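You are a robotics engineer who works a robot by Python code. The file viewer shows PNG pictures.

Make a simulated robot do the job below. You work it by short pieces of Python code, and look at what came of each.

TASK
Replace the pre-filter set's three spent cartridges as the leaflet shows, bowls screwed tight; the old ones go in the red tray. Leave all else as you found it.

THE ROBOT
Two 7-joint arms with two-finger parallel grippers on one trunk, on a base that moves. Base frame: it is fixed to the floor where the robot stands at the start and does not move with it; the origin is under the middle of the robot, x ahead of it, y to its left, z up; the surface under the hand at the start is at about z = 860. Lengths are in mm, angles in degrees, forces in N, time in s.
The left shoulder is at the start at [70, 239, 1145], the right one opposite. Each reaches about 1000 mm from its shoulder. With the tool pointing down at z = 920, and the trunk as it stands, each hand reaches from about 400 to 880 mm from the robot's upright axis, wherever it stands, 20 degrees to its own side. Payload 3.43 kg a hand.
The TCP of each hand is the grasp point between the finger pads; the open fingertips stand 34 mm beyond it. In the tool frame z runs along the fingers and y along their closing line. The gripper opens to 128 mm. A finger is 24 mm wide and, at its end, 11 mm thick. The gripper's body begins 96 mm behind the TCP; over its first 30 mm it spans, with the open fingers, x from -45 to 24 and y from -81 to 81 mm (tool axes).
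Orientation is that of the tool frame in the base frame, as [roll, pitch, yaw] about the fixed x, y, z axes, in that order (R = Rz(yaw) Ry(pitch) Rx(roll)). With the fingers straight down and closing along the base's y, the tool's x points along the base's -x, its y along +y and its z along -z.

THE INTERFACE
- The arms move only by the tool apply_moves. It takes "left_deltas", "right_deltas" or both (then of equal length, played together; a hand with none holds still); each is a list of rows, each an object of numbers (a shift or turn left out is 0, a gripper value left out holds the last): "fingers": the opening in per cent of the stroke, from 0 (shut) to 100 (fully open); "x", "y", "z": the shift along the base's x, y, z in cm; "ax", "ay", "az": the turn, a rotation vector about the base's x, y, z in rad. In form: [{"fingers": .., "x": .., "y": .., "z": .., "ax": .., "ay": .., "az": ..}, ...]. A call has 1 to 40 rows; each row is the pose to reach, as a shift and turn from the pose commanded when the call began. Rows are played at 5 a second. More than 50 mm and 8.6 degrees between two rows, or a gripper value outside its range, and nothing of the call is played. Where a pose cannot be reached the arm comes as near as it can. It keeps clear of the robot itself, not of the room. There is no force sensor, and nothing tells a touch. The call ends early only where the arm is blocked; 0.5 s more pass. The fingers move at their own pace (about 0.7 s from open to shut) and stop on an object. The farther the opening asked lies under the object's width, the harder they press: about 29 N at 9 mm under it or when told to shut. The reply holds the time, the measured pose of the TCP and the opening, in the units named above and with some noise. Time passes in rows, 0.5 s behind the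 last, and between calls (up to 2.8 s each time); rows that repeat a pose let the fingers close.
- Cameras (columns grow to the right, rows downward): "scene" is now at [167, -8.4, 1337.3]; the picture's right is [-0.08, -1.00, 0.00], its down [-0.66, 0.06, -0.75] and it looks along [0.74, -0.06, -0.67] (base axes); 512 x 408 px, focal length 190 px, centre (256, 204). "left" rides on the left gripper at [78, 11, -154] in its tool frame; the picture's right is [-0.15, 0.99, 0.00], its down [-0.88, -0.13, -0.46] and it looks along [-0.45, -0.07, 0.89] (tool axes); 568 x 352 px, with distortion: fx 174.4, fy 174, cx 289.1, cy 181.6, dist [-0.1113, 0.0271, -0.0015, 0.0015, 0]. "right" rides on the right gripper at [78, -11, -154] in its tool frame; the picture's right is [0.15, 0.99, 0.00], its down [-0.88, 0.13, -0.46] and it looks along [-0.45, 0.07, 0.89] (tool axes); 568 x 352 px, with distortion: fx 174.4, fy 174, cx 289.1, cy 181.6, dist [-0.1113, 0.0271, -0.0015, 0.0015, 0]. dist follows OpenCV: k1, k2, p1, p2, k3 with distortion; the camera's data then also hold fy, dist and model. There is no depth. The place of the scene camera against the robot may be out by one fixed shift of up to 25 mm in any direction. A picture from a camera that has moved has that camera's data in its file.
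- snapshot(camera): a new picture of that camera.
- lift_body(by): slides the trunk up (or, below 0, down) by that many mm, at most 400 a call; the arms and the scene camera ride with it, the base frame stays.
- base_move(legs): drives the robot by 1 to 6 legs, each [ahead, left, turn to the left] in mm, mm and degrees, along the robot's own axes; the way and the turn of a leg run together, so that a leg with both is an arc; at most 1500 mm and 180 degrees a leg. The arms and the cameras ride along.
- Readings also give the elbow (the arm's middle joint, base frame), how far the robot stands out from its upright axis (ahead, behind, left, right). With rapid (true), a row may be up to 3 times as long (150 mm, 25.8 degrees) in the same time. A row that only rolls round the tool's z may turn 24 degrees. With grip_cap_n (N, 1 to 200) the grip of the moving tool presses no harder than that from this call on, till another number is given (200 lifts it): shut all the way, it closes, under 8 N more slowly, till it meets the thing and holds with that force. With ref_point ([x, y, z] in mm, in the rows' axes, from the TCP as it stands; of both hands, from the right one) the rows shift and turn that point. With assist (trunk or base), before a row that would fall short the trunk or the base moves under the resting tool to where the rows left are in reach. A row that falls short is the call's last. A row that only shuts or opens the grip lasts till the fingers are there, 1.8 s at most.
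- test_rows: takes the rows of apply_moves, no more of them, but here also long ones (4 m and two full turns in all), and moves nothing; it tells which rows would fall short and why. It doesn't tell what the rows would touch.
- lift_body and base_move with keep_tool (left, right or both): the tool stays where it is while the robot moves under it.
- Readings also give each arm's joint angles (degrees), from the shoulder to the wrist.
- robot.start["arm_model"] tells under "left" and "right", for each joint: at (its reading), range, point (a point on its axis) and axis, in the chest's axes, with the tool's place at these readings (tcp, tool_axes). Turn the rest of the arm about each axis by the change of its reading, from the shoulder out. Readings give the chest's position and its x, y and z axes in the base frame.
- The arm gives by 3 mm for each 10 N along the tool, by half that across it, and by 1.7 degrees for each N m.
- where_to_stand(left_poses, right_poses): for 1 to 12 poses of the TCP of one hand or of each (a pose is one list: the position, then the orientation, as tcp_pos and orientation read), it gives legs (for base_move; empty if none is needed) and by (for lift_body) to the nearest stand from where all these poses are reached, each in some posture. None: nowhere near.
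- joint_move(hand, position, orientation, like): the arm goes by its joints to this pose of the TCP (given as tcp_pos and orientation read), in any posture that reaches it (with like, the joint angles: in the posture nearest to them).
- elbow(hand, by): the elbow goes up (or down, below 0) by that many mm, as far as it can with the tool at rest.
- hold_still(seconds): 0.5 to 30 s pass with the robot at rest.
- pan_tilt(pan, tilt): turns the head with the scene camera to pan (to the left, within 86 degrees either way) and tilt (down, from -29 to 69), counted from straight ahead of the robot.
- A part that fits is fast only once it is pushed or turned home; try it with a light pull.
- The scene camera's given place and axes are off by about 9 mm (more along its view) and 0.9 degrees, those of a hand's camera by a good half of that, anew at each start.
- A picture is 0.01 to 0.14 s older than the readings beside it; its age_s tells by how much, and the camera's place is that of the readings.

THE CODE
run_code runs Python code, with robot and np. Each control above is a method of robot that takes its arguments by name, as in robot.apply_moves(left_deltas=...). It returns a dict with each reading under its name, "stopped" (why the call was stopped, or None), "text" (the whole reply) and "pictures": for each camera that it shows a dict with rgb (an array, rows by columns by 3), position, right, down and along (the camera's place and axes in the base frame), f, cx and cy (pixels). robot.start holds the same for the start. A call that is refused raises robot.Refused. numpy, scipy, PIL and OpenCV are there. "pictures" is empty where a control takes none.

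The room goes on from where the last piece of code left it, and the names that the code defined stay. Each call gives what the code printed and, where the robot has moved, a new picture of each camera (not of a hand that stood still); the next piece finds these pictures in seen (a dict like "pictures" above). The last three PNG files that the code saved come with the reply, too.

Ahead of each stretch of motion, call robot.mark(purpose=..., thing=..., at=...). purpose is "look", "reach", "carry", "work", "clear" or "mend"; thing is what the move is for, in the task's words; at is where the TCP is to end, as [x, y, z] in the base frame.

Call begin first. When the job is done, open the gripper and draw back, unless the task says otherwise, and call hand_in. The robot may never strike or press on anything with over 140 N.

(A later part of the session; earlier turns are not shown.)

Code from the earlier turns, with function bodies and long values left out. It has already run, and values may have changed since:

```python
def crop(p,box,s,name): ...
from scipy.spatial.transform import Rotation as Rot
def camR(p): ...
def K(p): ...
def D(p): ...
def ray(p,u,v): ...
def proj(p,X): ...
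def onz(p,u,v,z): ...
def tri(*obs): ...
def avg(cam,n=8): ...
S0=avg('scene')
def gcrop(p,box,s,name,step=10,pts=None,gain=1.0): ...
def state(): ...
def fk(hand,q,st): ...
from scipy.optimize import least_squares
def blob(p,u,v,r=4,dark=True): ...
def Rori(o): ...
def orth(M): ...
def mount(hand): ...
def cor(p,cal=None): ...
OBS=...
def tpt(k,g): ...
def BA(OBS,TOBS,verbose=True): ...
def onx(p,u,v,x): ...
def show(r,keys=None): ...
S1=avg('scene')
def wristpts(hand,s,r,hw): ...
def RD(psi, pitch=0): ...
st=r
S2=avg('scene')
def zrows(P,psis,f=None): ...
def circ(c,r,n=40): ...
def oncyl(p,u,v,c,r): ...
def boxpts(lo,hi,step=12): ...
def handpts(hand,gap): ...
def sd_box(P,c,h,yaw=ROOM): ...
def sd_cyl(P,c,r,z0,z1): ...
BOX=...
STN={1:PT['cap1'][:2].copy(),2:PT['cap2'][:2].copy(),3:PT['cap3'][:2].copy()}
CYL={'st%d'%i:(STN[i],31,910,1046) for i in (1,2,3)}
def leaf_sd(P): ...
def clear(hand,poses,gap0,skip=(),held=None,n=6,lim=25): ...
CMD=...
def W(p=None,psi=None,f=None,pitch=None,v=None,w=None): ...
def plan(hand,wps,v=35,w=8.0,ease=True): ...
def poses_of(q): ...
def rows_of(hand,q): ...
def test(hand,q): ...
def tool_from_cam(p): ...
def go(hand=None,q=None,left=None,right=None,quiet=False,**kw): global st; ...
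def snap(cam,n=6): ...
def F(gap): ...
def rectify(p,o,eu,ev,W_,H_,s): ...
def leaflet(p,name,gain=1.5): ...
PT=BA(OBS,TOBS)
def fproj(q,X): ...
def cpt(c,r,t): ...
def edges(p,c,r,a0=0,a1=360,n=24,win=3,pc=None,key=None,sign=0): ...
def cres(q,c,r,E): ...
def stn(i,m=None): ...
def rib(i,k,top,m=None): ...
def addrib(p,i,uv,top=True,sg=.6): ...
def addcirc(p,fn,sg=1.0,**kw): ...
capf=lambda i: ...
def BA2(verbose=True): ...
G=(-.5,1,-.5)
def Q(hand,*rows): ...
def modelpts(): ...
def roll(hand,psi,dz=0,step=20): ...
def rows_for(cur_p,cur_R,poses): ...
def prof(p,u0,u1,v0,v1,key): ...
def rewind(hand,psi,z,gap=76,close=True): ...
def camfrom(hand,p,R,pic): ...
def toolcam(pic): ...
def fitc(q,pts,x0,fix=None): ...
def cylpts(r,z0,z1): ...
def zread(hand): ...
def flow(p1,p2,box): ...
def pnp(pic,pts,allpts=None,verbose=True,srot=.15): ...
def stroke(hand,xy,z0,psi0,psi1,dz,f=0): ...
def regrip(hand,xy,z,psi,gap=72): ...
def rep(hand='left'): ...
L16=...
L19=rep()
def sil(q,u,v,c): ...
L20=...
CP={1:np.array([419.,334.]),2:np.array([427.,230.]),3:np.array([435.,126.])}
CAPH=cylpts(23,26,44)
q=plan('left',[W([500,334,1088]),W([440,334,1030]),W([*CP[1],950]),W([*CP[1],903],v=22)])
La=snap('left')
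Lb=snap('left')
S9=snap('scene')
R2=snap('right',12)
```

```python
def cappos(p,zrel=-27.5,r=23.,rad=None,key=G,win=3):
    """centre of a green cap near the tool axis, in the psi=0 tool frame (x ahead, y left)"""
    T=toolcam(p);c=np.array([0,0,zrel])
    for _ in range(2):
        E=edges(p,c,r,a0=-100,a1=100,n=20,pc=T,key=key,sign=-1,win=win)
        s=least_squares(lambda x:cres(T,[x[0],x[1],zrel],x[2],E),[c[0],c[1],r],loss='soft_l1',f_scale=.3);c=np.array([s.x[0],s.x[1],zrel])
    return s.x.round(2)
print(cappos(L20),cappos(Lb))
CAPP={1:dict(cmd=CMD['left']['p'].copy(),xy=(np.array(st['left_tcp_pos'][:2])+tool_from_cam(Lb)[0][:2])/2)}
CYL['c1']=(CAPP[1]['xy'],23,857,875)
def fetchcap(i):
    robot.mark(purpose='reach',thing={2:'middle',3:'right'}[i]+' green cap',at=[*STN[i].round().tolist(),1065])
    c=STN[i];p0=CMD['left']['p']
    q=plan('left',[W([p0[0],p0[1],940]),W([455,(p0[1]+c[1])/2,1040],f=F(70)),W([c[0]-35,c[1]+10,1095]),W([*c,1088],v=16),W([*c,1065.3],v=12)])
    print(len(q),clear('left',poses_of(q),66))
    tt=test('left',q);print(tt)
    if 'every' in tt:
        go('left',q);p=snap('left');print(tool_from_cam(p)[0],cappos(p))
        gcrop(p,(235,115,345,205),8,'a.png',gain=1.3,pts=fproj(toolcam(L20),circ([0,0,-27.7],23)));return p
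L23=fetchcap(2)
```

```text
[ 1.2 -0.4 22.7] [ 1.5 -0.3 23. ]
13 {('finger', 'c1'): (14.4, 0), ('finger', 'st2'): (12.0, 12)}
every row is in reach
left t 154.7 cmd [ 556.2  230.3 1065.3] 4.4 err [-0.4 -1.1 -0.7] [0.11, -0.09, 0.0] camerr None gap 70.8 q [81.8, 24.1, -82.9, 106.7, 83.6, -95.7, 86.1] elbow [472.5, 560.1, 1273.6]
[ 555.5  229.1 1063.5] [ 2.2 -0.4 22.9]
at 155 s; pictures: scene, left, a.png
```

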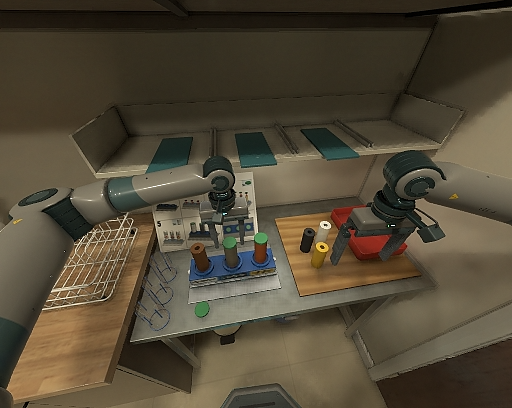

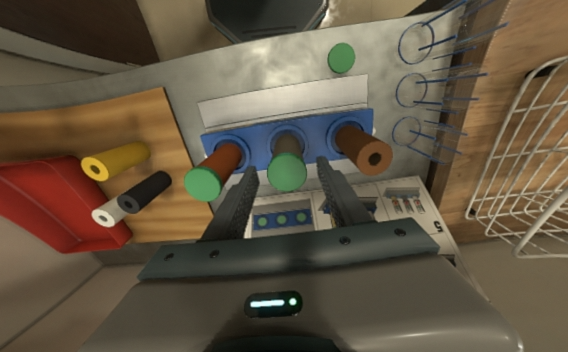

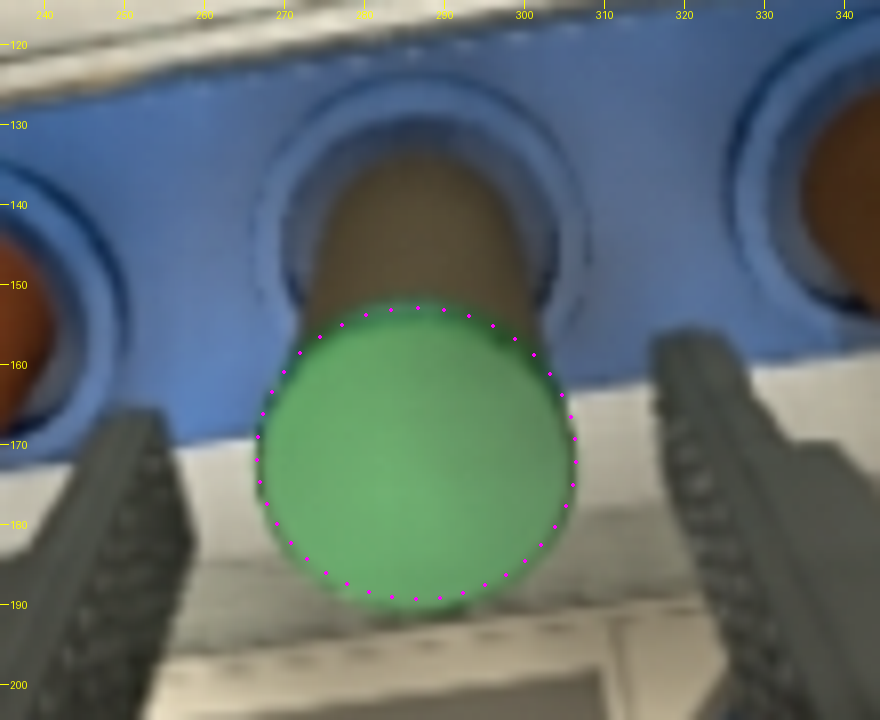

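```python
def parkcap(i,zc=899.8):
    nm={2:'middle',3:'right'}[i]+' green cap'
    go('left',Q('left',dict(f=F(40))))
    robot.mark(purpose='carry',thing=nm+' (off the old cartridge, onto the table)',at=[*CP[i].tolist(),900])
    c=CMD['left']['p'][:2];CYL['st%d'%i]=(STN[i],22,910,1030)
    q=plan('left',[W([*c,1072],v=5),W([*c,1090],v=12),W([c[0]-48,c[1],1091]),W([CP[i][0]+20,c[1],1030]),W([*CP[i],950]),W([*CP[i],906],v=22),W([*CP[i],zc],v=4)])
    print(len(q),clear('left',poses_of(q),46,held=CAPH))
    tt=test('left',q);print(tt)
    if 'every' in tt:
        go('left',q);p=snap('left');print(zread('left'),cappos(p))
        gcrop(p,(235,115,345,205),8,'a.png',gain=1.3,pts=fproj(toolcam(L20),circ([0,0,-27.7],23)));return p
La=parkcap(2)
```

```text
left t 155.2 cmd [ 556.2  230.3 1065.3] 4.4 err [-0.2 -1.  -0.8] [0.1, 0.01, 0.0] camerr None gap 46.0 q [81.8, 24.0, -82.9, 106.6, 83.6, -95.7, 86.1] elbow [472.5, 560.1, 1273.6]
14 {('finger', 'st2'): (3.1, 0), ('held', 'st2'): (1.0, 1), ('held', 'table'): (-1.2, 13), ('finger', 'table'): (8.8, 13)}
every row is in reach
left t 158.6 cmd [427.  230.  899.8] 4.4 err [0.4 0.8 0.7] [0.11, -0.09, 0.0] camerr None gap 46.0 q [66.1, 25.6, -95.1, 121.1, 63.4, -88.4, 101.2] elbow [433.0, 567.0, 1162.0]
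900.34572241145 [ 1.7 -0.5 23.2]
at 159 s; pictures: scene, left, a.png
```

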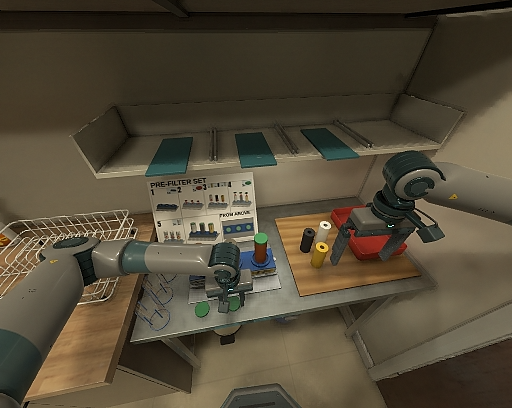

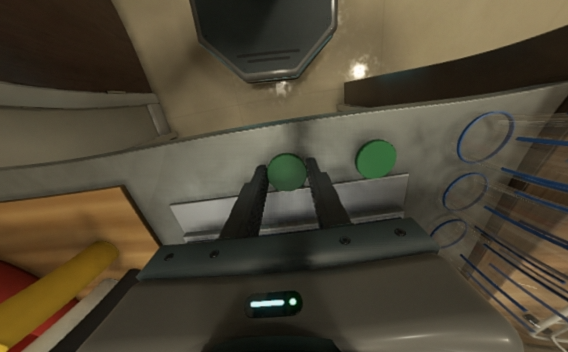

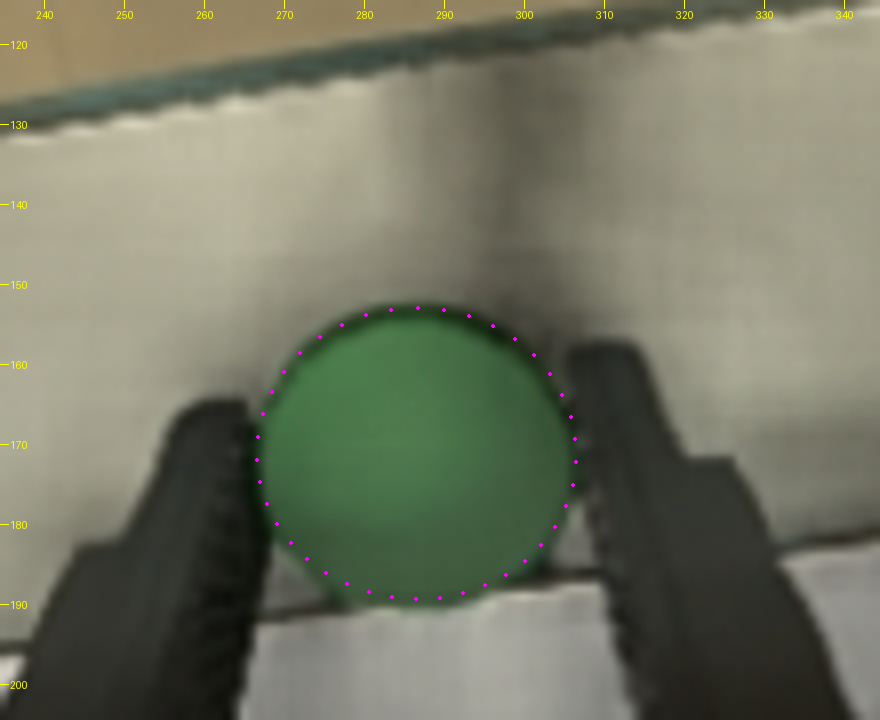

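```python
def relcap(i):
    robot.mark(purpose='clear',thing={2:'middle',3:'right'}[i]+' green cap',at=[*CP[i].tolist(),940])
    go('left',Q('left',dict(f=F(45)),dict(f=F(52)),dict(f=F(66))))
    p=snap('left');cp_=cappos(p);print(cp_)
    CAPP[i]=dict(cmd=CMD['left']['p'].copy(),xy=(np.array(st['left_tcp_pos'][:2])+tool_from_cam(p)[0][:2])/2,off=cp_);CYL['c%d'%i]=(CAPP[i]['xy'],23,857,875)
    gcrop(p,(235,115,345,205),8,'b.png',gain=1.3,pts=fproj(toolcam(L20),circ([0,0,-27.7],23)));return p,cp_
Lb,cp_=relcap(2)
if abs(cp_[0]-1.7)<1.5 and abs(cp_[1])<2: L24=fetchcap(3)
```

```text
left t 159.7 cmd [427.  230.  899.8] 4.4 err [0.3 0.7 1.1] [0.29, 0.12, -0.0] camerr None gap 66.4 q [66.2, 25.5, -95.0, 121.0, 63.6, -88.5, 101.2] elbow [433.0, 567.0, 1162.0]
[ 2.  -1.  22.8]
13 {('finger', 'c2'): (13.8, 0), ('finger', 'st3'): (12.0, 11), ('wrist', 'teal2'): (9.4, 12)}
every row is in reach
left t 162.8 cmd [ 564.   126.  1065.3] 4.4 err [-1.4 -1.4 -0.8] [0.3, 0.02, 0.0] camerr None gap 70.3 q [82.0, 10.2, -83.2, 95.7, 82.4, -96.1, 88.9] elbow [493.3, 455.1, 1272.7]
[ 563.5  124.9 1063.6] [ 2.1 -1.  23. ]
at 163 s; pictures: scene, left, b.png, a.png
```

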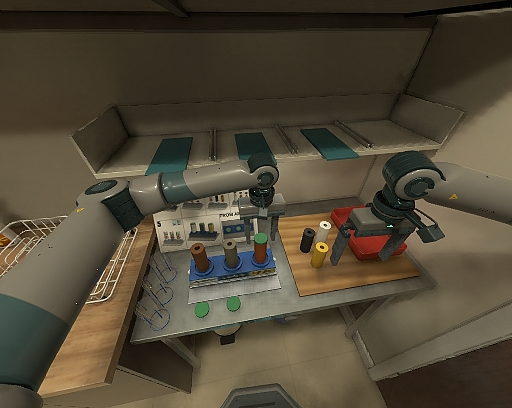

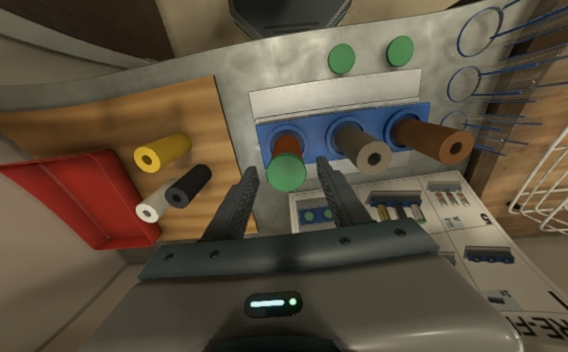

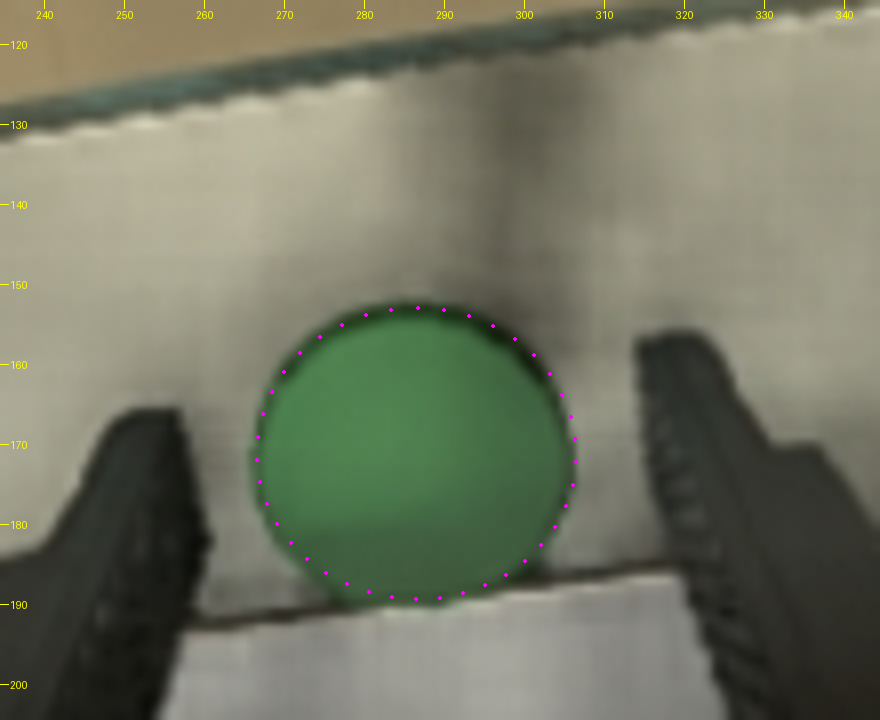

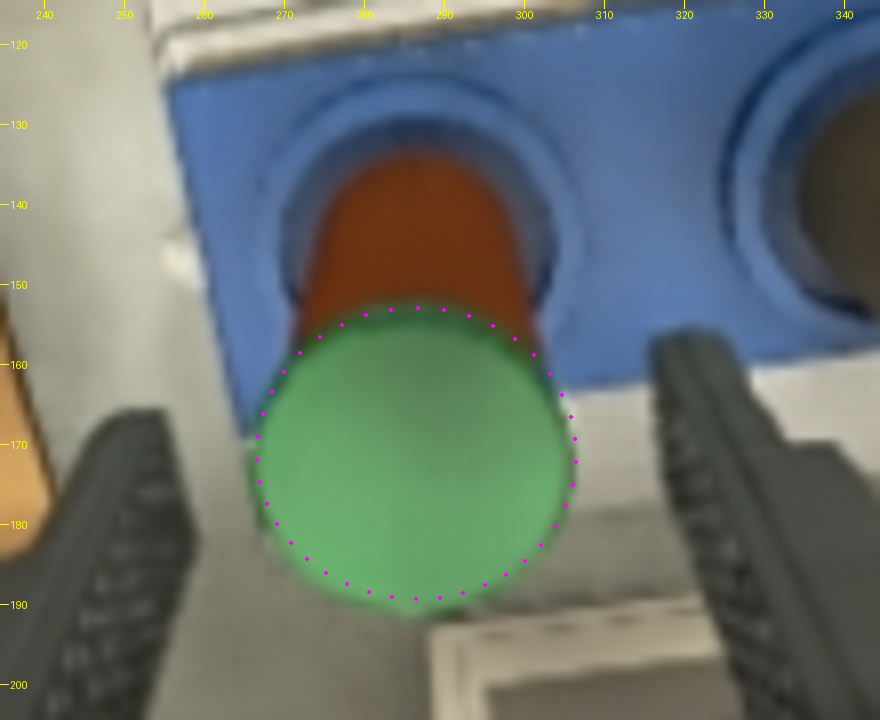

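```python
La=parkcap(3,899.5)
if La is not None and abs(zread('left')-900.3)<1.5: Lb,cp_=relcap(3)
```

```text
left t 163.5 cmd [ 564.   126.  1065.3] 4.4 err [-1.2 -1.4 -0.9] [0.29, 0.12, -0.0] camerr None gap 46.1 q [82.0, 10.2, -83.3, 95.6, 82.4, -96.1, 88.8] elbow [493.3, 455.1, 1272.7]
14 {('finger', 'st3'): (3.1, 0), ('wrist', 'teal2'): (9.8, 0), ('held', 'st3'): (1.0, 1), ('held', 'table'): (-1.5, 13), ('finger', 'table'): (8.5, 13)}
every row is in reach
left t 166.5 cmd [435.  126.  899.5] 4.4 err [0.3 0.1 0.8] [0.39, 0.13, -0.0] camerr None gap 46.1 q [67.8, 10.9, -96.0, 110.0, 65.9, -88.5, 105.0] elbow [464.7, 462.6, 1161.5]
899.7811650846922 [ 1.9 -0.5 23.3]
left t 167.7 cmd [435.  126.  899.5] 4.4 err [ 1.1  1.  -0.7] [0.2, 0.02, 0.0] camerr None gap 66.1 q [67.7, 11.1, -96.1, 110.1, 65.5, -88.3, 104.9] elbow [460.2, 464.6, 1163.1]
[ 2.4 -0.8 23.1]
at 168 s; pictures: scene, left, a.png, b.png
```

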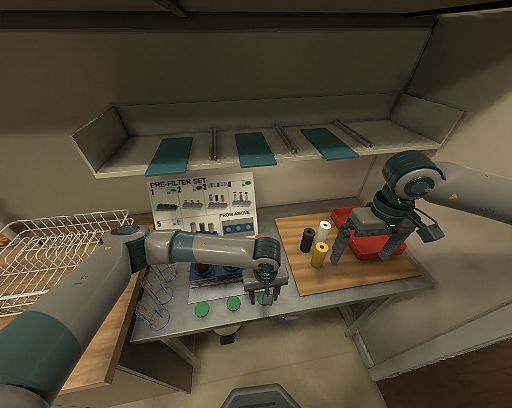

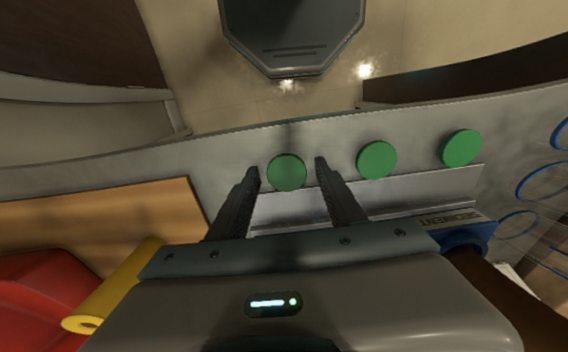

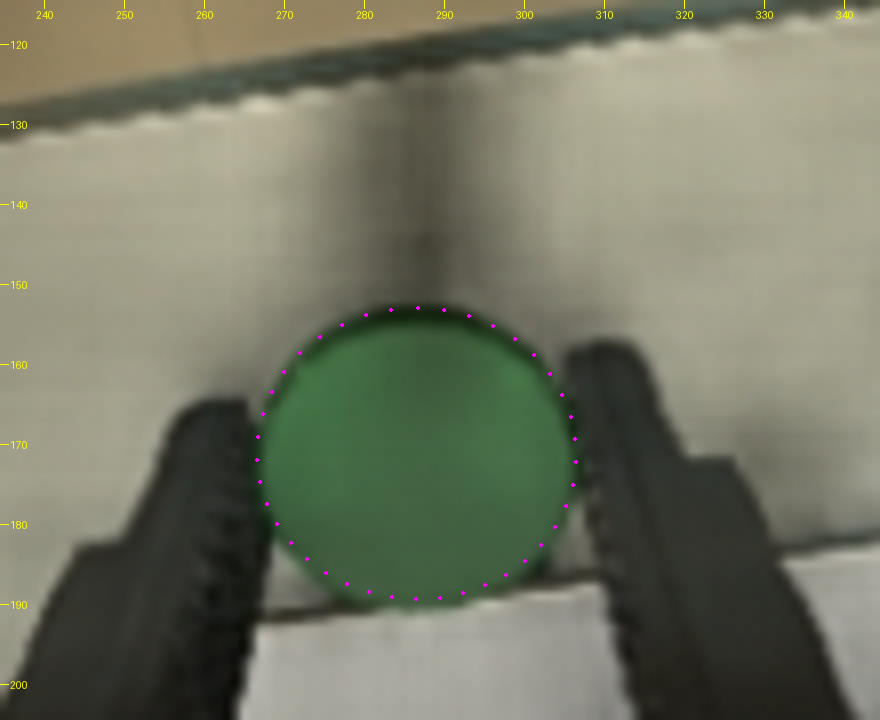

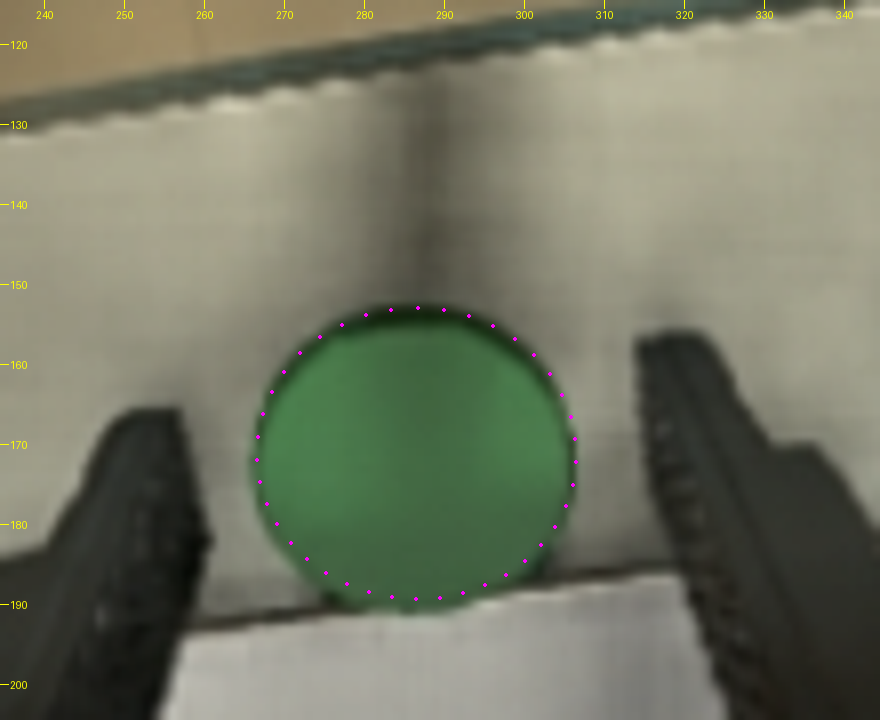

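```python
R2=snap('right',8)
gcrop(R2,(0,0,260,200),5,'a.png',gain=1.3)
gcrop(S0,(320,230,512,408),6,'b.png',gain=1.5)
gcrop(L24,(0,90,230,270),5.5,'c.png',gain=1.3)
```

```text
at 168 s; pictures: a.png, b.png, c.png
```

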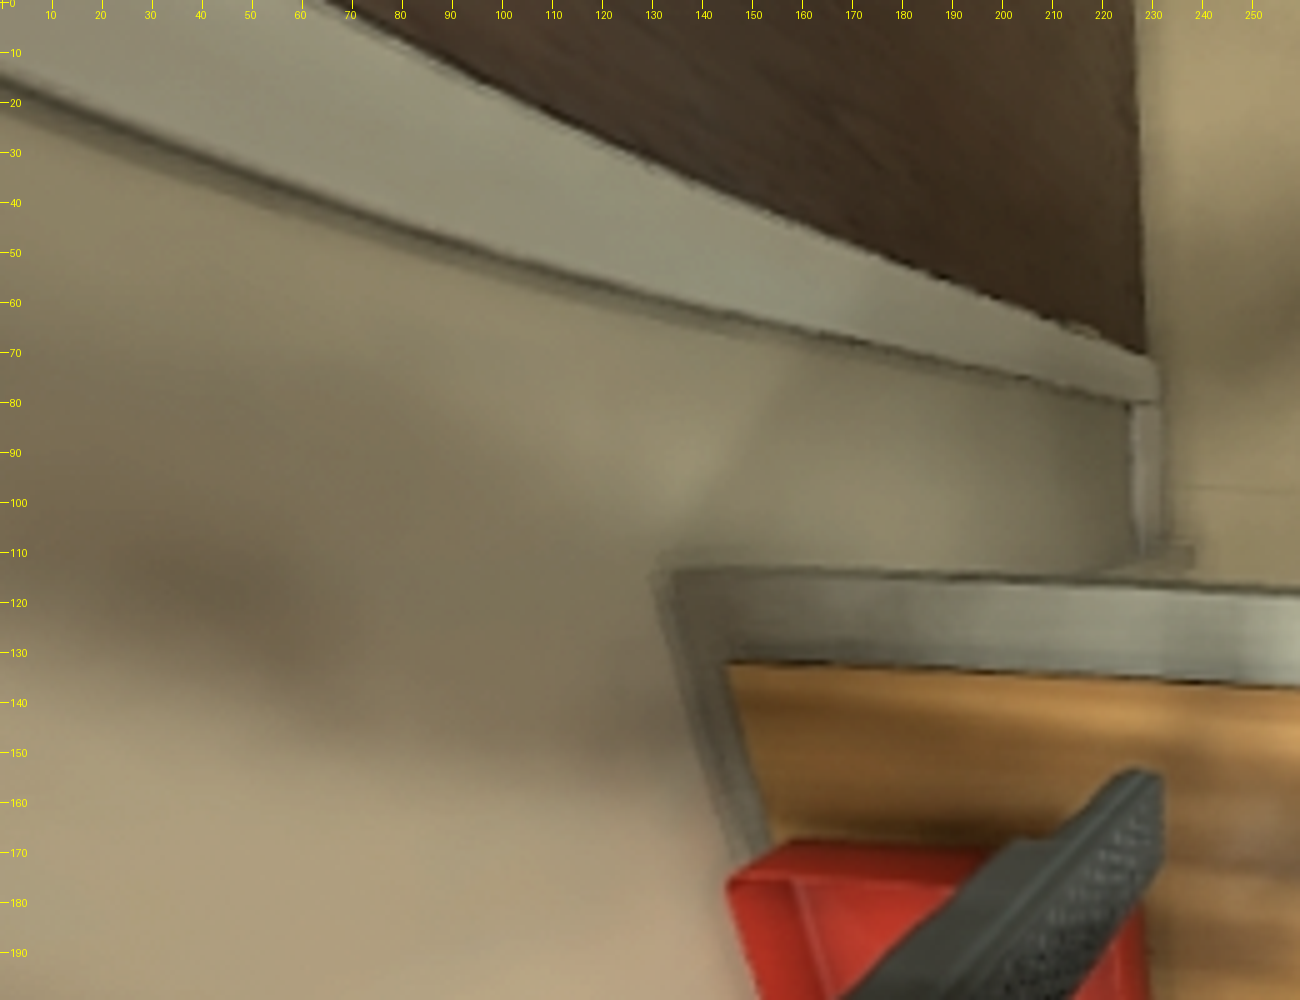

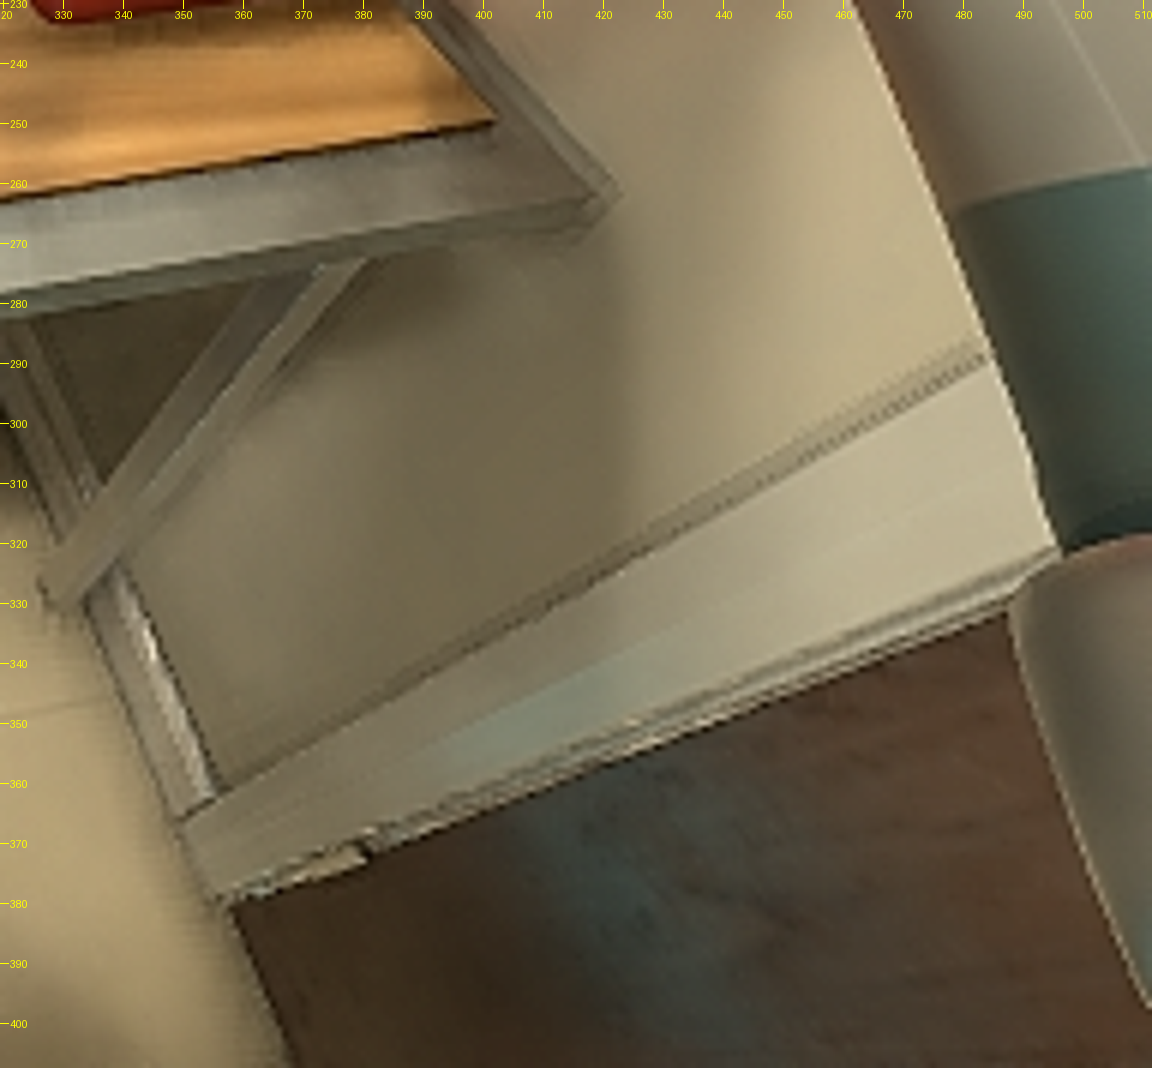

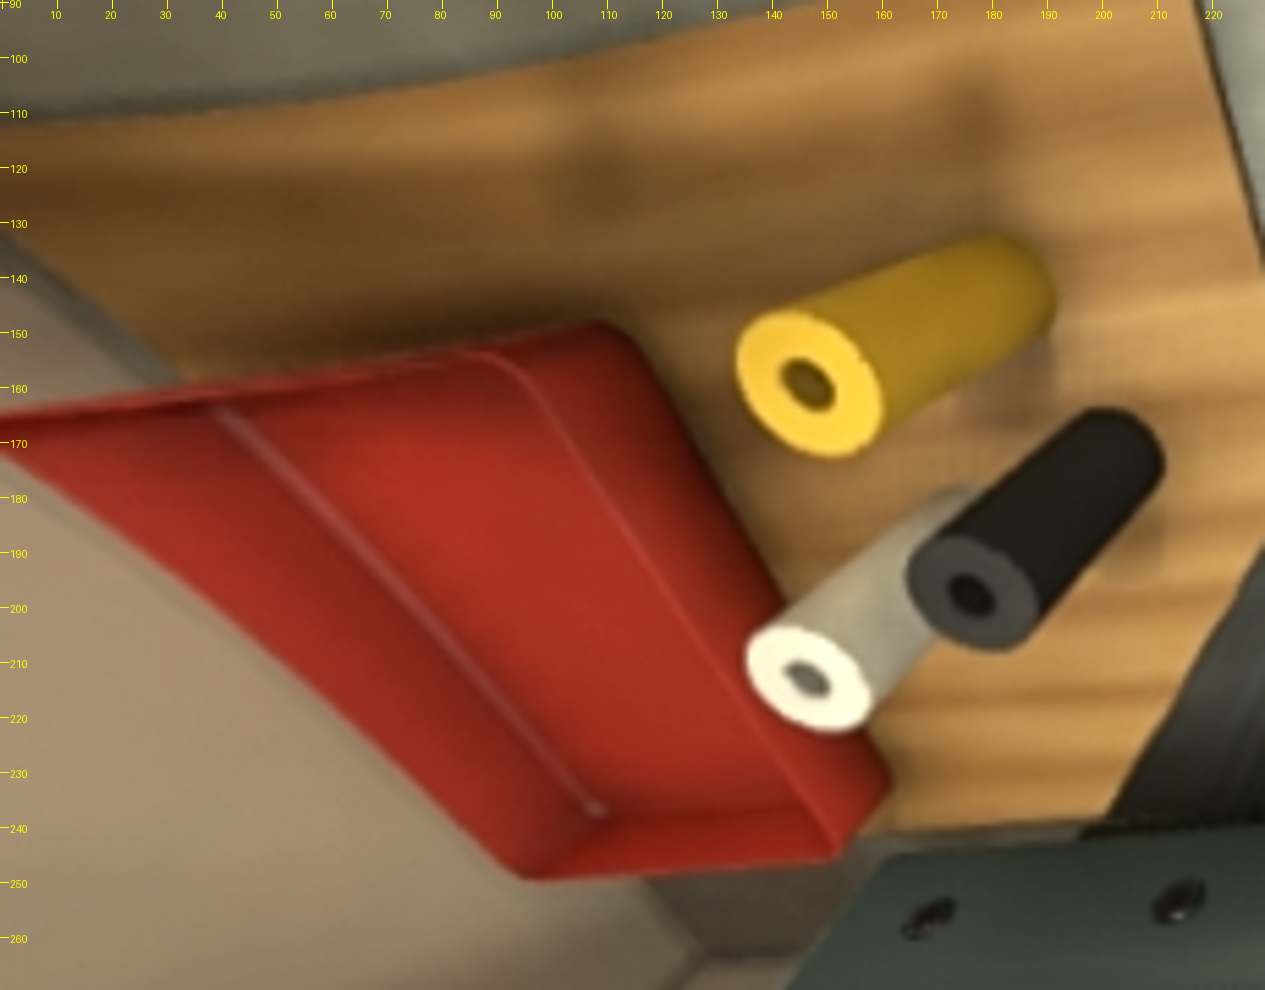

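```python
Sc=cor(S0);R2c=cor(R2);q24=cor(L24);q19=cor(L19);S1c=cor(S1);S2c=cor(S2)
print('frame',onz(R2c,231,72,0),onz(R2c,231,80,0),onz(Sc,349,367,0),onz(Sc,355.5,379,0))
print('table/wall',onz(R2c,131,113.5,857),onz(R2c,134,114,857),onz(Sc,421,261,857),onz(Sc,418,262,857),onz(R2c,146,170,857))
print('tray rim FL',tri((q24,92,155),(Sc,331,224),(S1c,383.5,221),(S2c,362,253.5)))
print('tray rim BL',tri((q24,151.5,245),(Sc,303,179.5),(S1c,344,177.5),(S2c,333,209)))
print('tray rim BR',tri((q24,94,249),(S1c,383.5,174)))
print('tray floor BR',tri((q24,108,237),(S1c,380.5,182),(q19,80,256.8)))
OBS['yel']+=[(L24,146.3,159.3),(L19,102.7,178.8),(L16,517,56.7)];OBS['blk']+=[(L24,175.9,197.7),(L19,146,224.7)];OBS['wh']+=[(L24,146.2,212.8),(L19,112.1,241)]
for k in ('yel','blk','wh'): print(k,tri(*[(cor(p),u,v) for p,u,v in OBS[k]])[0],tri(*[(cor(p),u,v) for p,u,v in OBS[k] if p['cam']!='scene']))
```

```text
frame [ 258.2 -517.2    0. ] [ 305.9 -515.6    0. ] [ 304.5 -517.2    0. ] [ 254.5 -529.3    0. ]
table/wall [ 428.3 -507.4  857. ] [ 428.6 -499.8  857. ] [ 430.1 -513.9  857. ] [ 427.8 -502.6  857. ] [ 578.6 -501.2  857. ]
tray rim FL (array([ 547.6, -267.8,  915.7]), [array([-0. , -0.6]), array([-0.1,  0.2]), array([-0.7,  0. ]), array([ 0.6, -0.5])])
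tray rim BL (array([ 792.1, -246.3,  921.9]), [array([-0.1, -0.5]), array([ 0.2, -0.2]), array([-0.,  0.]), array([-0.3, -0.1])])
tray rim BR (array([ 799.4, -421.8,  925.6]), [array([ 0.5, -0.6]), array([ 0.2, -0.4])])
tray floor BR (array([ 802.7, -430.7,  879.4]), [array([ 0.1, -0.1]), array([0. , 0.1]), array([-0.1,  0.3])])
yel [550.4 -94.8 977. ] (array([550.3, -95.6, 976.5]), [array([-0.4,  0.1]), array([0.1, 0.3]), array([ 0. , -0.3]), array([-0.7, -0.6]), array([-2.2, -0.3])])
blk [623.1 -70.8 976.6] (array([623.2, -71.5, 976.3]), [array([0.1, 0.2]), array([-0. ,  0.2]), array([ 0.2, -0.2]), array([-0.3, -0.4])])
wh [ 652.1 -144.2  977.6] (array([ 652.8, -145.6,  976.6]), [array([-0.2,  0.1]), array([0.4, 0.1]), array([-0.1, -0.3])])
at 168 s; pictures: none, as the robot has not moved
```

```python
robot.mark(purpose='clear',thing='green caps (left hand out of the way)',at=[400,420,1090])
q=plan('left',[W([435,126,945]),W([420,200,1050]),W([400,420,1090])])
print(clear('left',poses_of(q),66),test('left',q))
r=go('left',q)
before={h:np.array(r[h+'_tcp_pos']) for h in ('left','right')};b0=r['robot x, y, heading']
robot.mark(purpose='reach',thing='spent cartridges (room for the right elbow)',at=[426,-64,1122])
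r=robot.base_move(legs=[[0,60,0]]);st=r;show(r)
print(b0,{h:np.array(r[h+'_tcp_pos'])-before[h] for h in before})
L25=snap('left');R3=snap('right');S10=snap('scene')
for p in (L25,R3): t,R=tool_from_cam(p);print(t,Rot.from_matrix(R).as_euler('xyz',degrees=True).round(2).tolist())
def modelpts():
    return np.array([PT[k] for k in ('plate_fl','plate_fr','plate_bl','blue_fl','blue_fr','blue_bl','board_fl','yel','blk','wh')]+[np.r_[STN[i],1030] for i in (1,2,3)])
gcrop(R3,(200,120,540,280),4,'a.png',gain=1.3,pts=fproj(cor(R3),modelpts()))
gcrop(L25,(60,100,340,260),4.5,'b.png',gain=1.3,pts=fproj(cor(L25),modelpts()))
```

```text
{('finger', 'c3'): (13.5, 0)} every row is in reach
left t 170.9 cmd [ 400.  420. 1090.] 4.4 err [-0.1  1.2 -1. ] [0.01, -0.1, -0.1] camerr None gap 66.1 q [80.4, 56.1, -78.5, 141.4, 89.1, -96.3, 88.9] elbow [332.0, 749.2, 1288.2]
t: 172.8
left_tcp_pos: [401.0, 477.0, 1088.7]
left_orientation: [179.9, 0.2, -175.6]
left_finger_gap: 66.1
left_joint angles: [80.5, 56.1, -78.6, 141.4, 89.1, -96.3, 89.0]
left_elbow: [333.0, 807.8, 1287.1]
right_tcp_pos: [425.2, -67.6, 1123.4]
right_orientation: [180.0, 0.0, 180.0]
right_finger_gap: 128.1
right_joint angles: [79.1, 62.2, -70.1, 135.8, -86.2, 100.8, -106.9]
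right_elbow: [297.0, -372.5, 1298.3]
trunk travel left (down, up): [-807.0, 133.0]
robot x, y, heading: [0.0, 230.5, 0.2]
stands out: [475.0, 299.0, 650.0, 680.0]
chest position: [3.1, 229.8, 1327.0]
head pan, tilt: [-4.9, 41.5]
[0.6, 175.3, 0.1] {'left': array([ 1.1, 55.8, -0.3]), 'right': array([-2.5, 56.9,  0.7])}
[ 400.6  477.4 1088.8] [179.87, -0.06, -175.8]
[ 426.   -66.2 1122. ] [179.94, -0.27, -179.92]
at 173 s; pictures: scene, right, left, a.png, b.png
```

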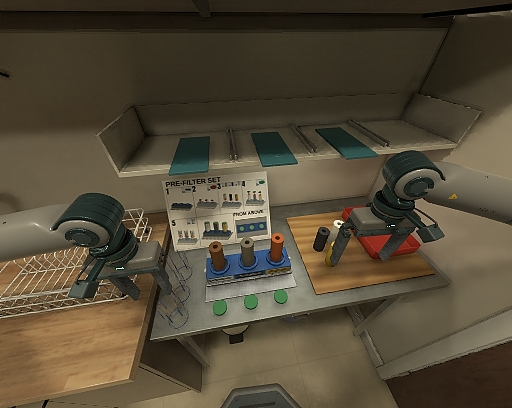

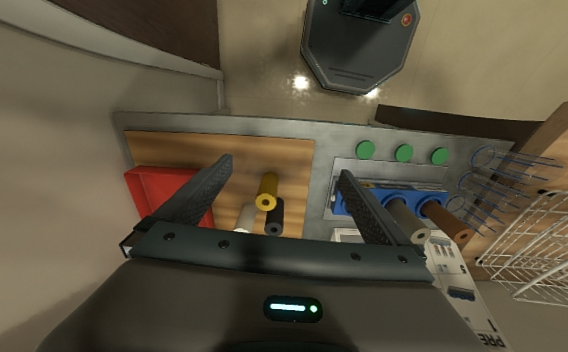

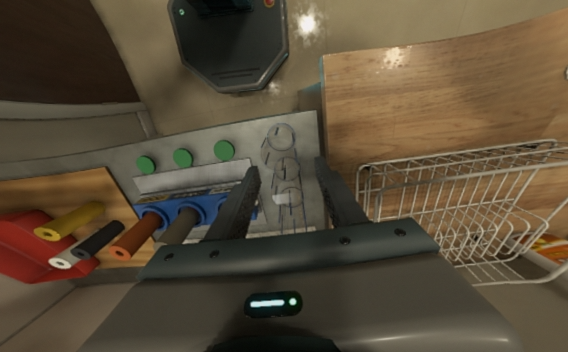

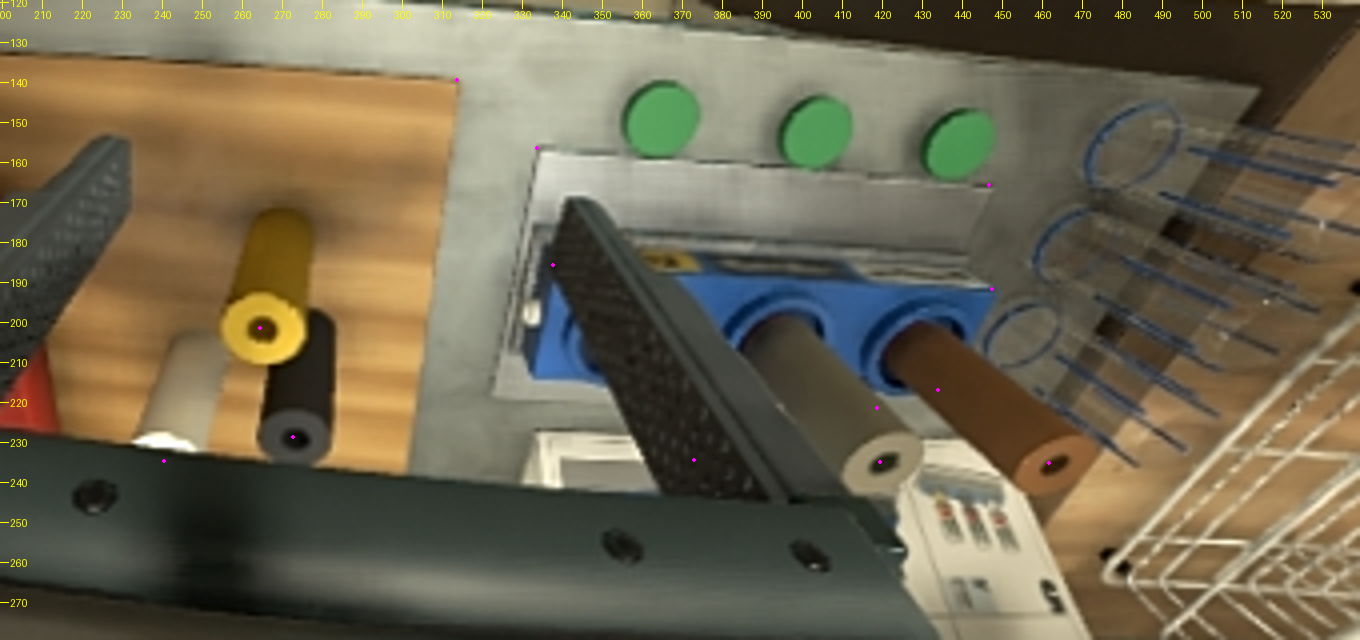

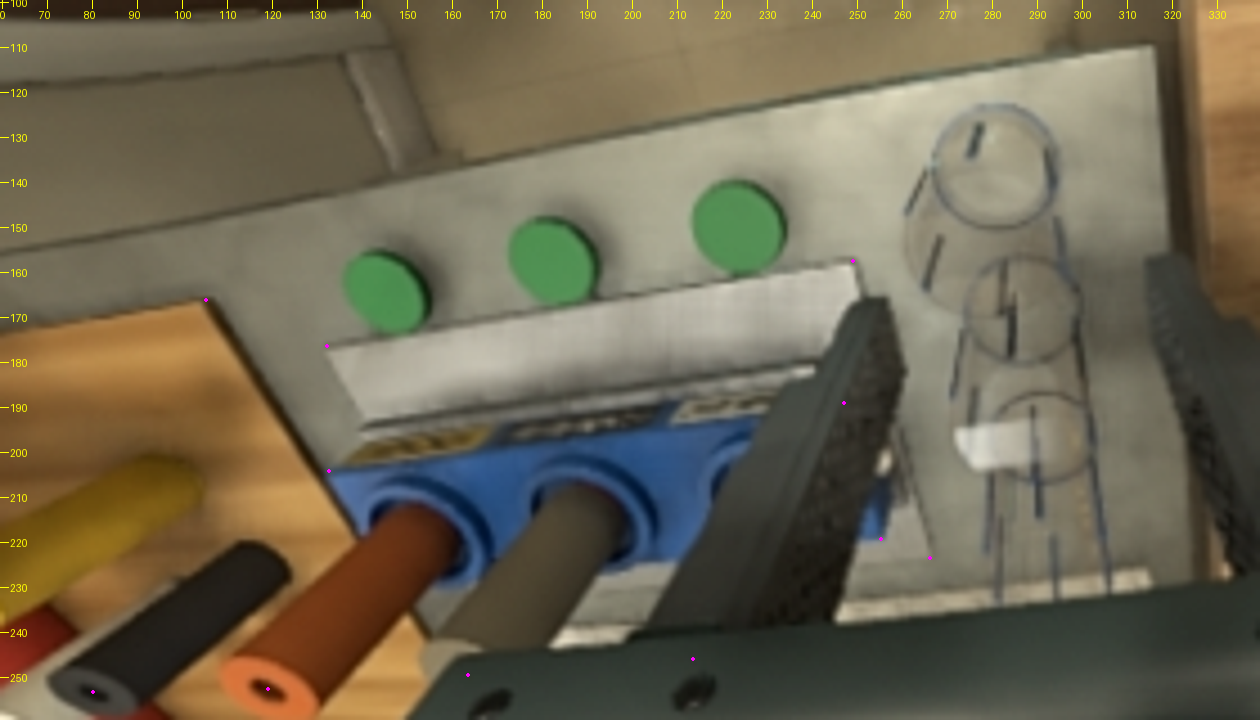

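```python
CMD['left'].update(p=np.array([400.9,476.3,1089.8]),psi=4.45,R=RD(4.45))
CMD['right'].update(p=np.array([425.9,-67.2,1122.4]),psi=0.1,R=RD(0.1))
for k in ('yel','blk','wh'):
    PT[k]=tri(*[(cor(p),u,v) for p,u,v in OBS[k]])[0];CYL[k]=(PT[k][:2].copy(),22,865,977)
BOX['trayL']=(np.array([671,-257,891]),np.array([126,3,27]));BOX['trayF']=(np.array([556,-364,891]),np.array([3,98,27]));BOX['trayR']=(np.array([686,-452,891]),np.array([126,3,27]))
BOX['wall']=(np.array([508,-601,1200]),np.array([700,100,700]))
robot.mark(purpose='reach',thing='right spent cartridge',at=[564,126,1010])
c=STN[3]
q=plan('right',[W([510,70,1100],3,F(80)),W([c[0]-4,c[1]-3,1082],4.4,F(66),v=28),W([*c,1060],v=18),W([*c,1010],v=20)])
print(len(q),clear('right',poses_of(q),128))
tt=test('right',q);print(tt)
if 'every' in tt:
    r=go('right',q);R4=snap('right');print(tool_from_cam(R4)[0])
    gcrop(R4,(200,100,470,250),5,'a.png',gain=1.3,pts=fproj(cor(R4),np.vstack([modelpts(),circ([*STN[3],1030],22),circ([*STN[2],1030],22),circ([*STN[3],919],36),circ([*STN[2],919],36)])))
```

```text
13 {('finger', 'st3'): (10.6, 9), ('wrist', 'teal2'): (7.3, 10)}
every row is in reach
right t 176.4 cmd [ 564.  126. 1010.] 4.4 err [-1.5  2.9 -0.3] [-0.2, -0.01, -0.3] camerr None gap 66.2 q [76.2, 29.6, -83.7, 107.1, -101.8, 93.0, -107.6] elbow [448.2, -189.0, 1237.6]
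[ 562.1  129.2 1009.9]
at 176 s; pictures: scene, right, a.png
```

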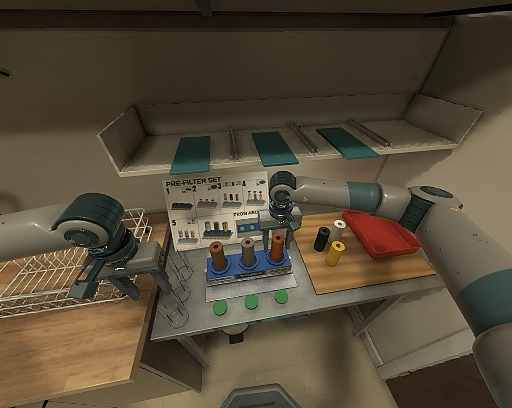

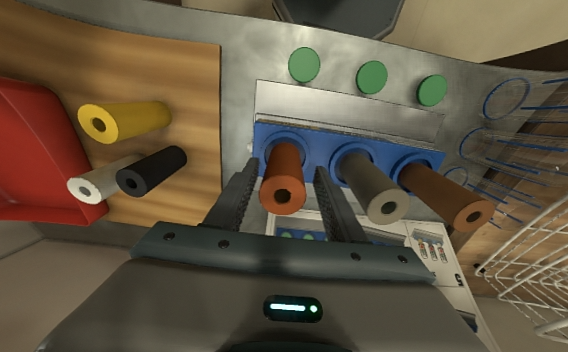

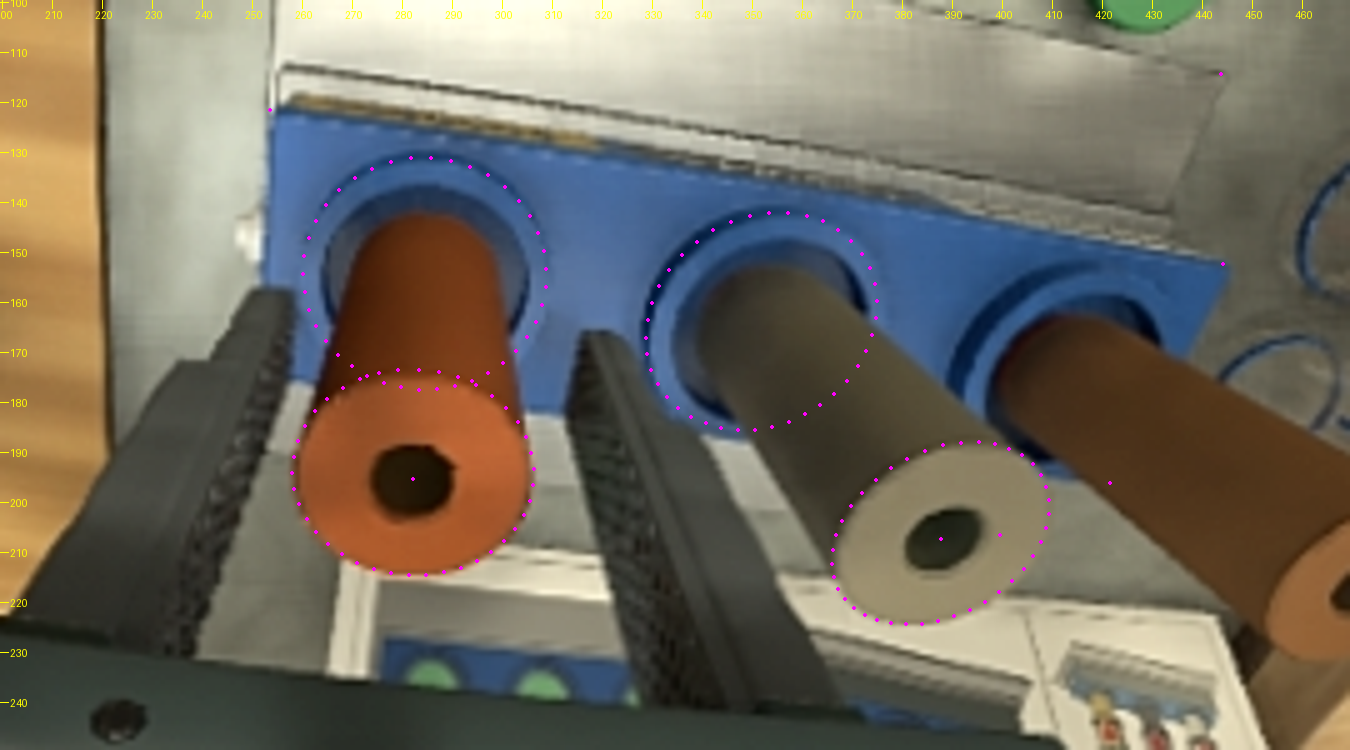

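```python
CMD['right']['p']+=np.array([-1.7,3.0,-0.2])
r=go('right',Q('right',dict(p=[c[0]+.3,c[1]-.3,1010],f=F(52)),dict(f=0)))
R5=snap('right');print(tool_from_cam(R5)[0])
robot.mark(purpose='carry',thing='right spent cartridge (to the red tray)',at=[608,-418,960])
r=go('right',Q('right',dict(dz=3),dict(dz=4)))
R6=snap('right');print(tool_from_cam(R6)[0])
gcrop(R5,(230,110,350,230),8,'a.png',gain=1.3)
gcrop(R6,(230,110,350,230),8,'b.png',gain=1.3)
```

```text
right t 177.3 cmd [ 564.3  125.7 1010. ] 4.4 err [ 0.5 -0.4  0. ] [0.18, 0.31, -0.1] camerr None gap 43.8 q [76.2, 30.2, -83.5, 106.7, -101.4, 92.7, -108.6] elbow [448.4, -195.3, 1240.8]
[ 564.8  125.6 1009. ]
right t 178.1 cmd [ 564.3  125.7 1017. ] 4.4 err [-1.  -1.  -0.7] [0.27, 0.42, -0.1] camerr None gap 43.8 q [76.7, 30.3, -83.1, 106.9, -100.6, 93.2, -108.6] elbow [449.6, -197.8, 1245.6]
[ 563.4  126.3 1015.6]
at 178 s; pictures: scene, right, a.png, b.png
```

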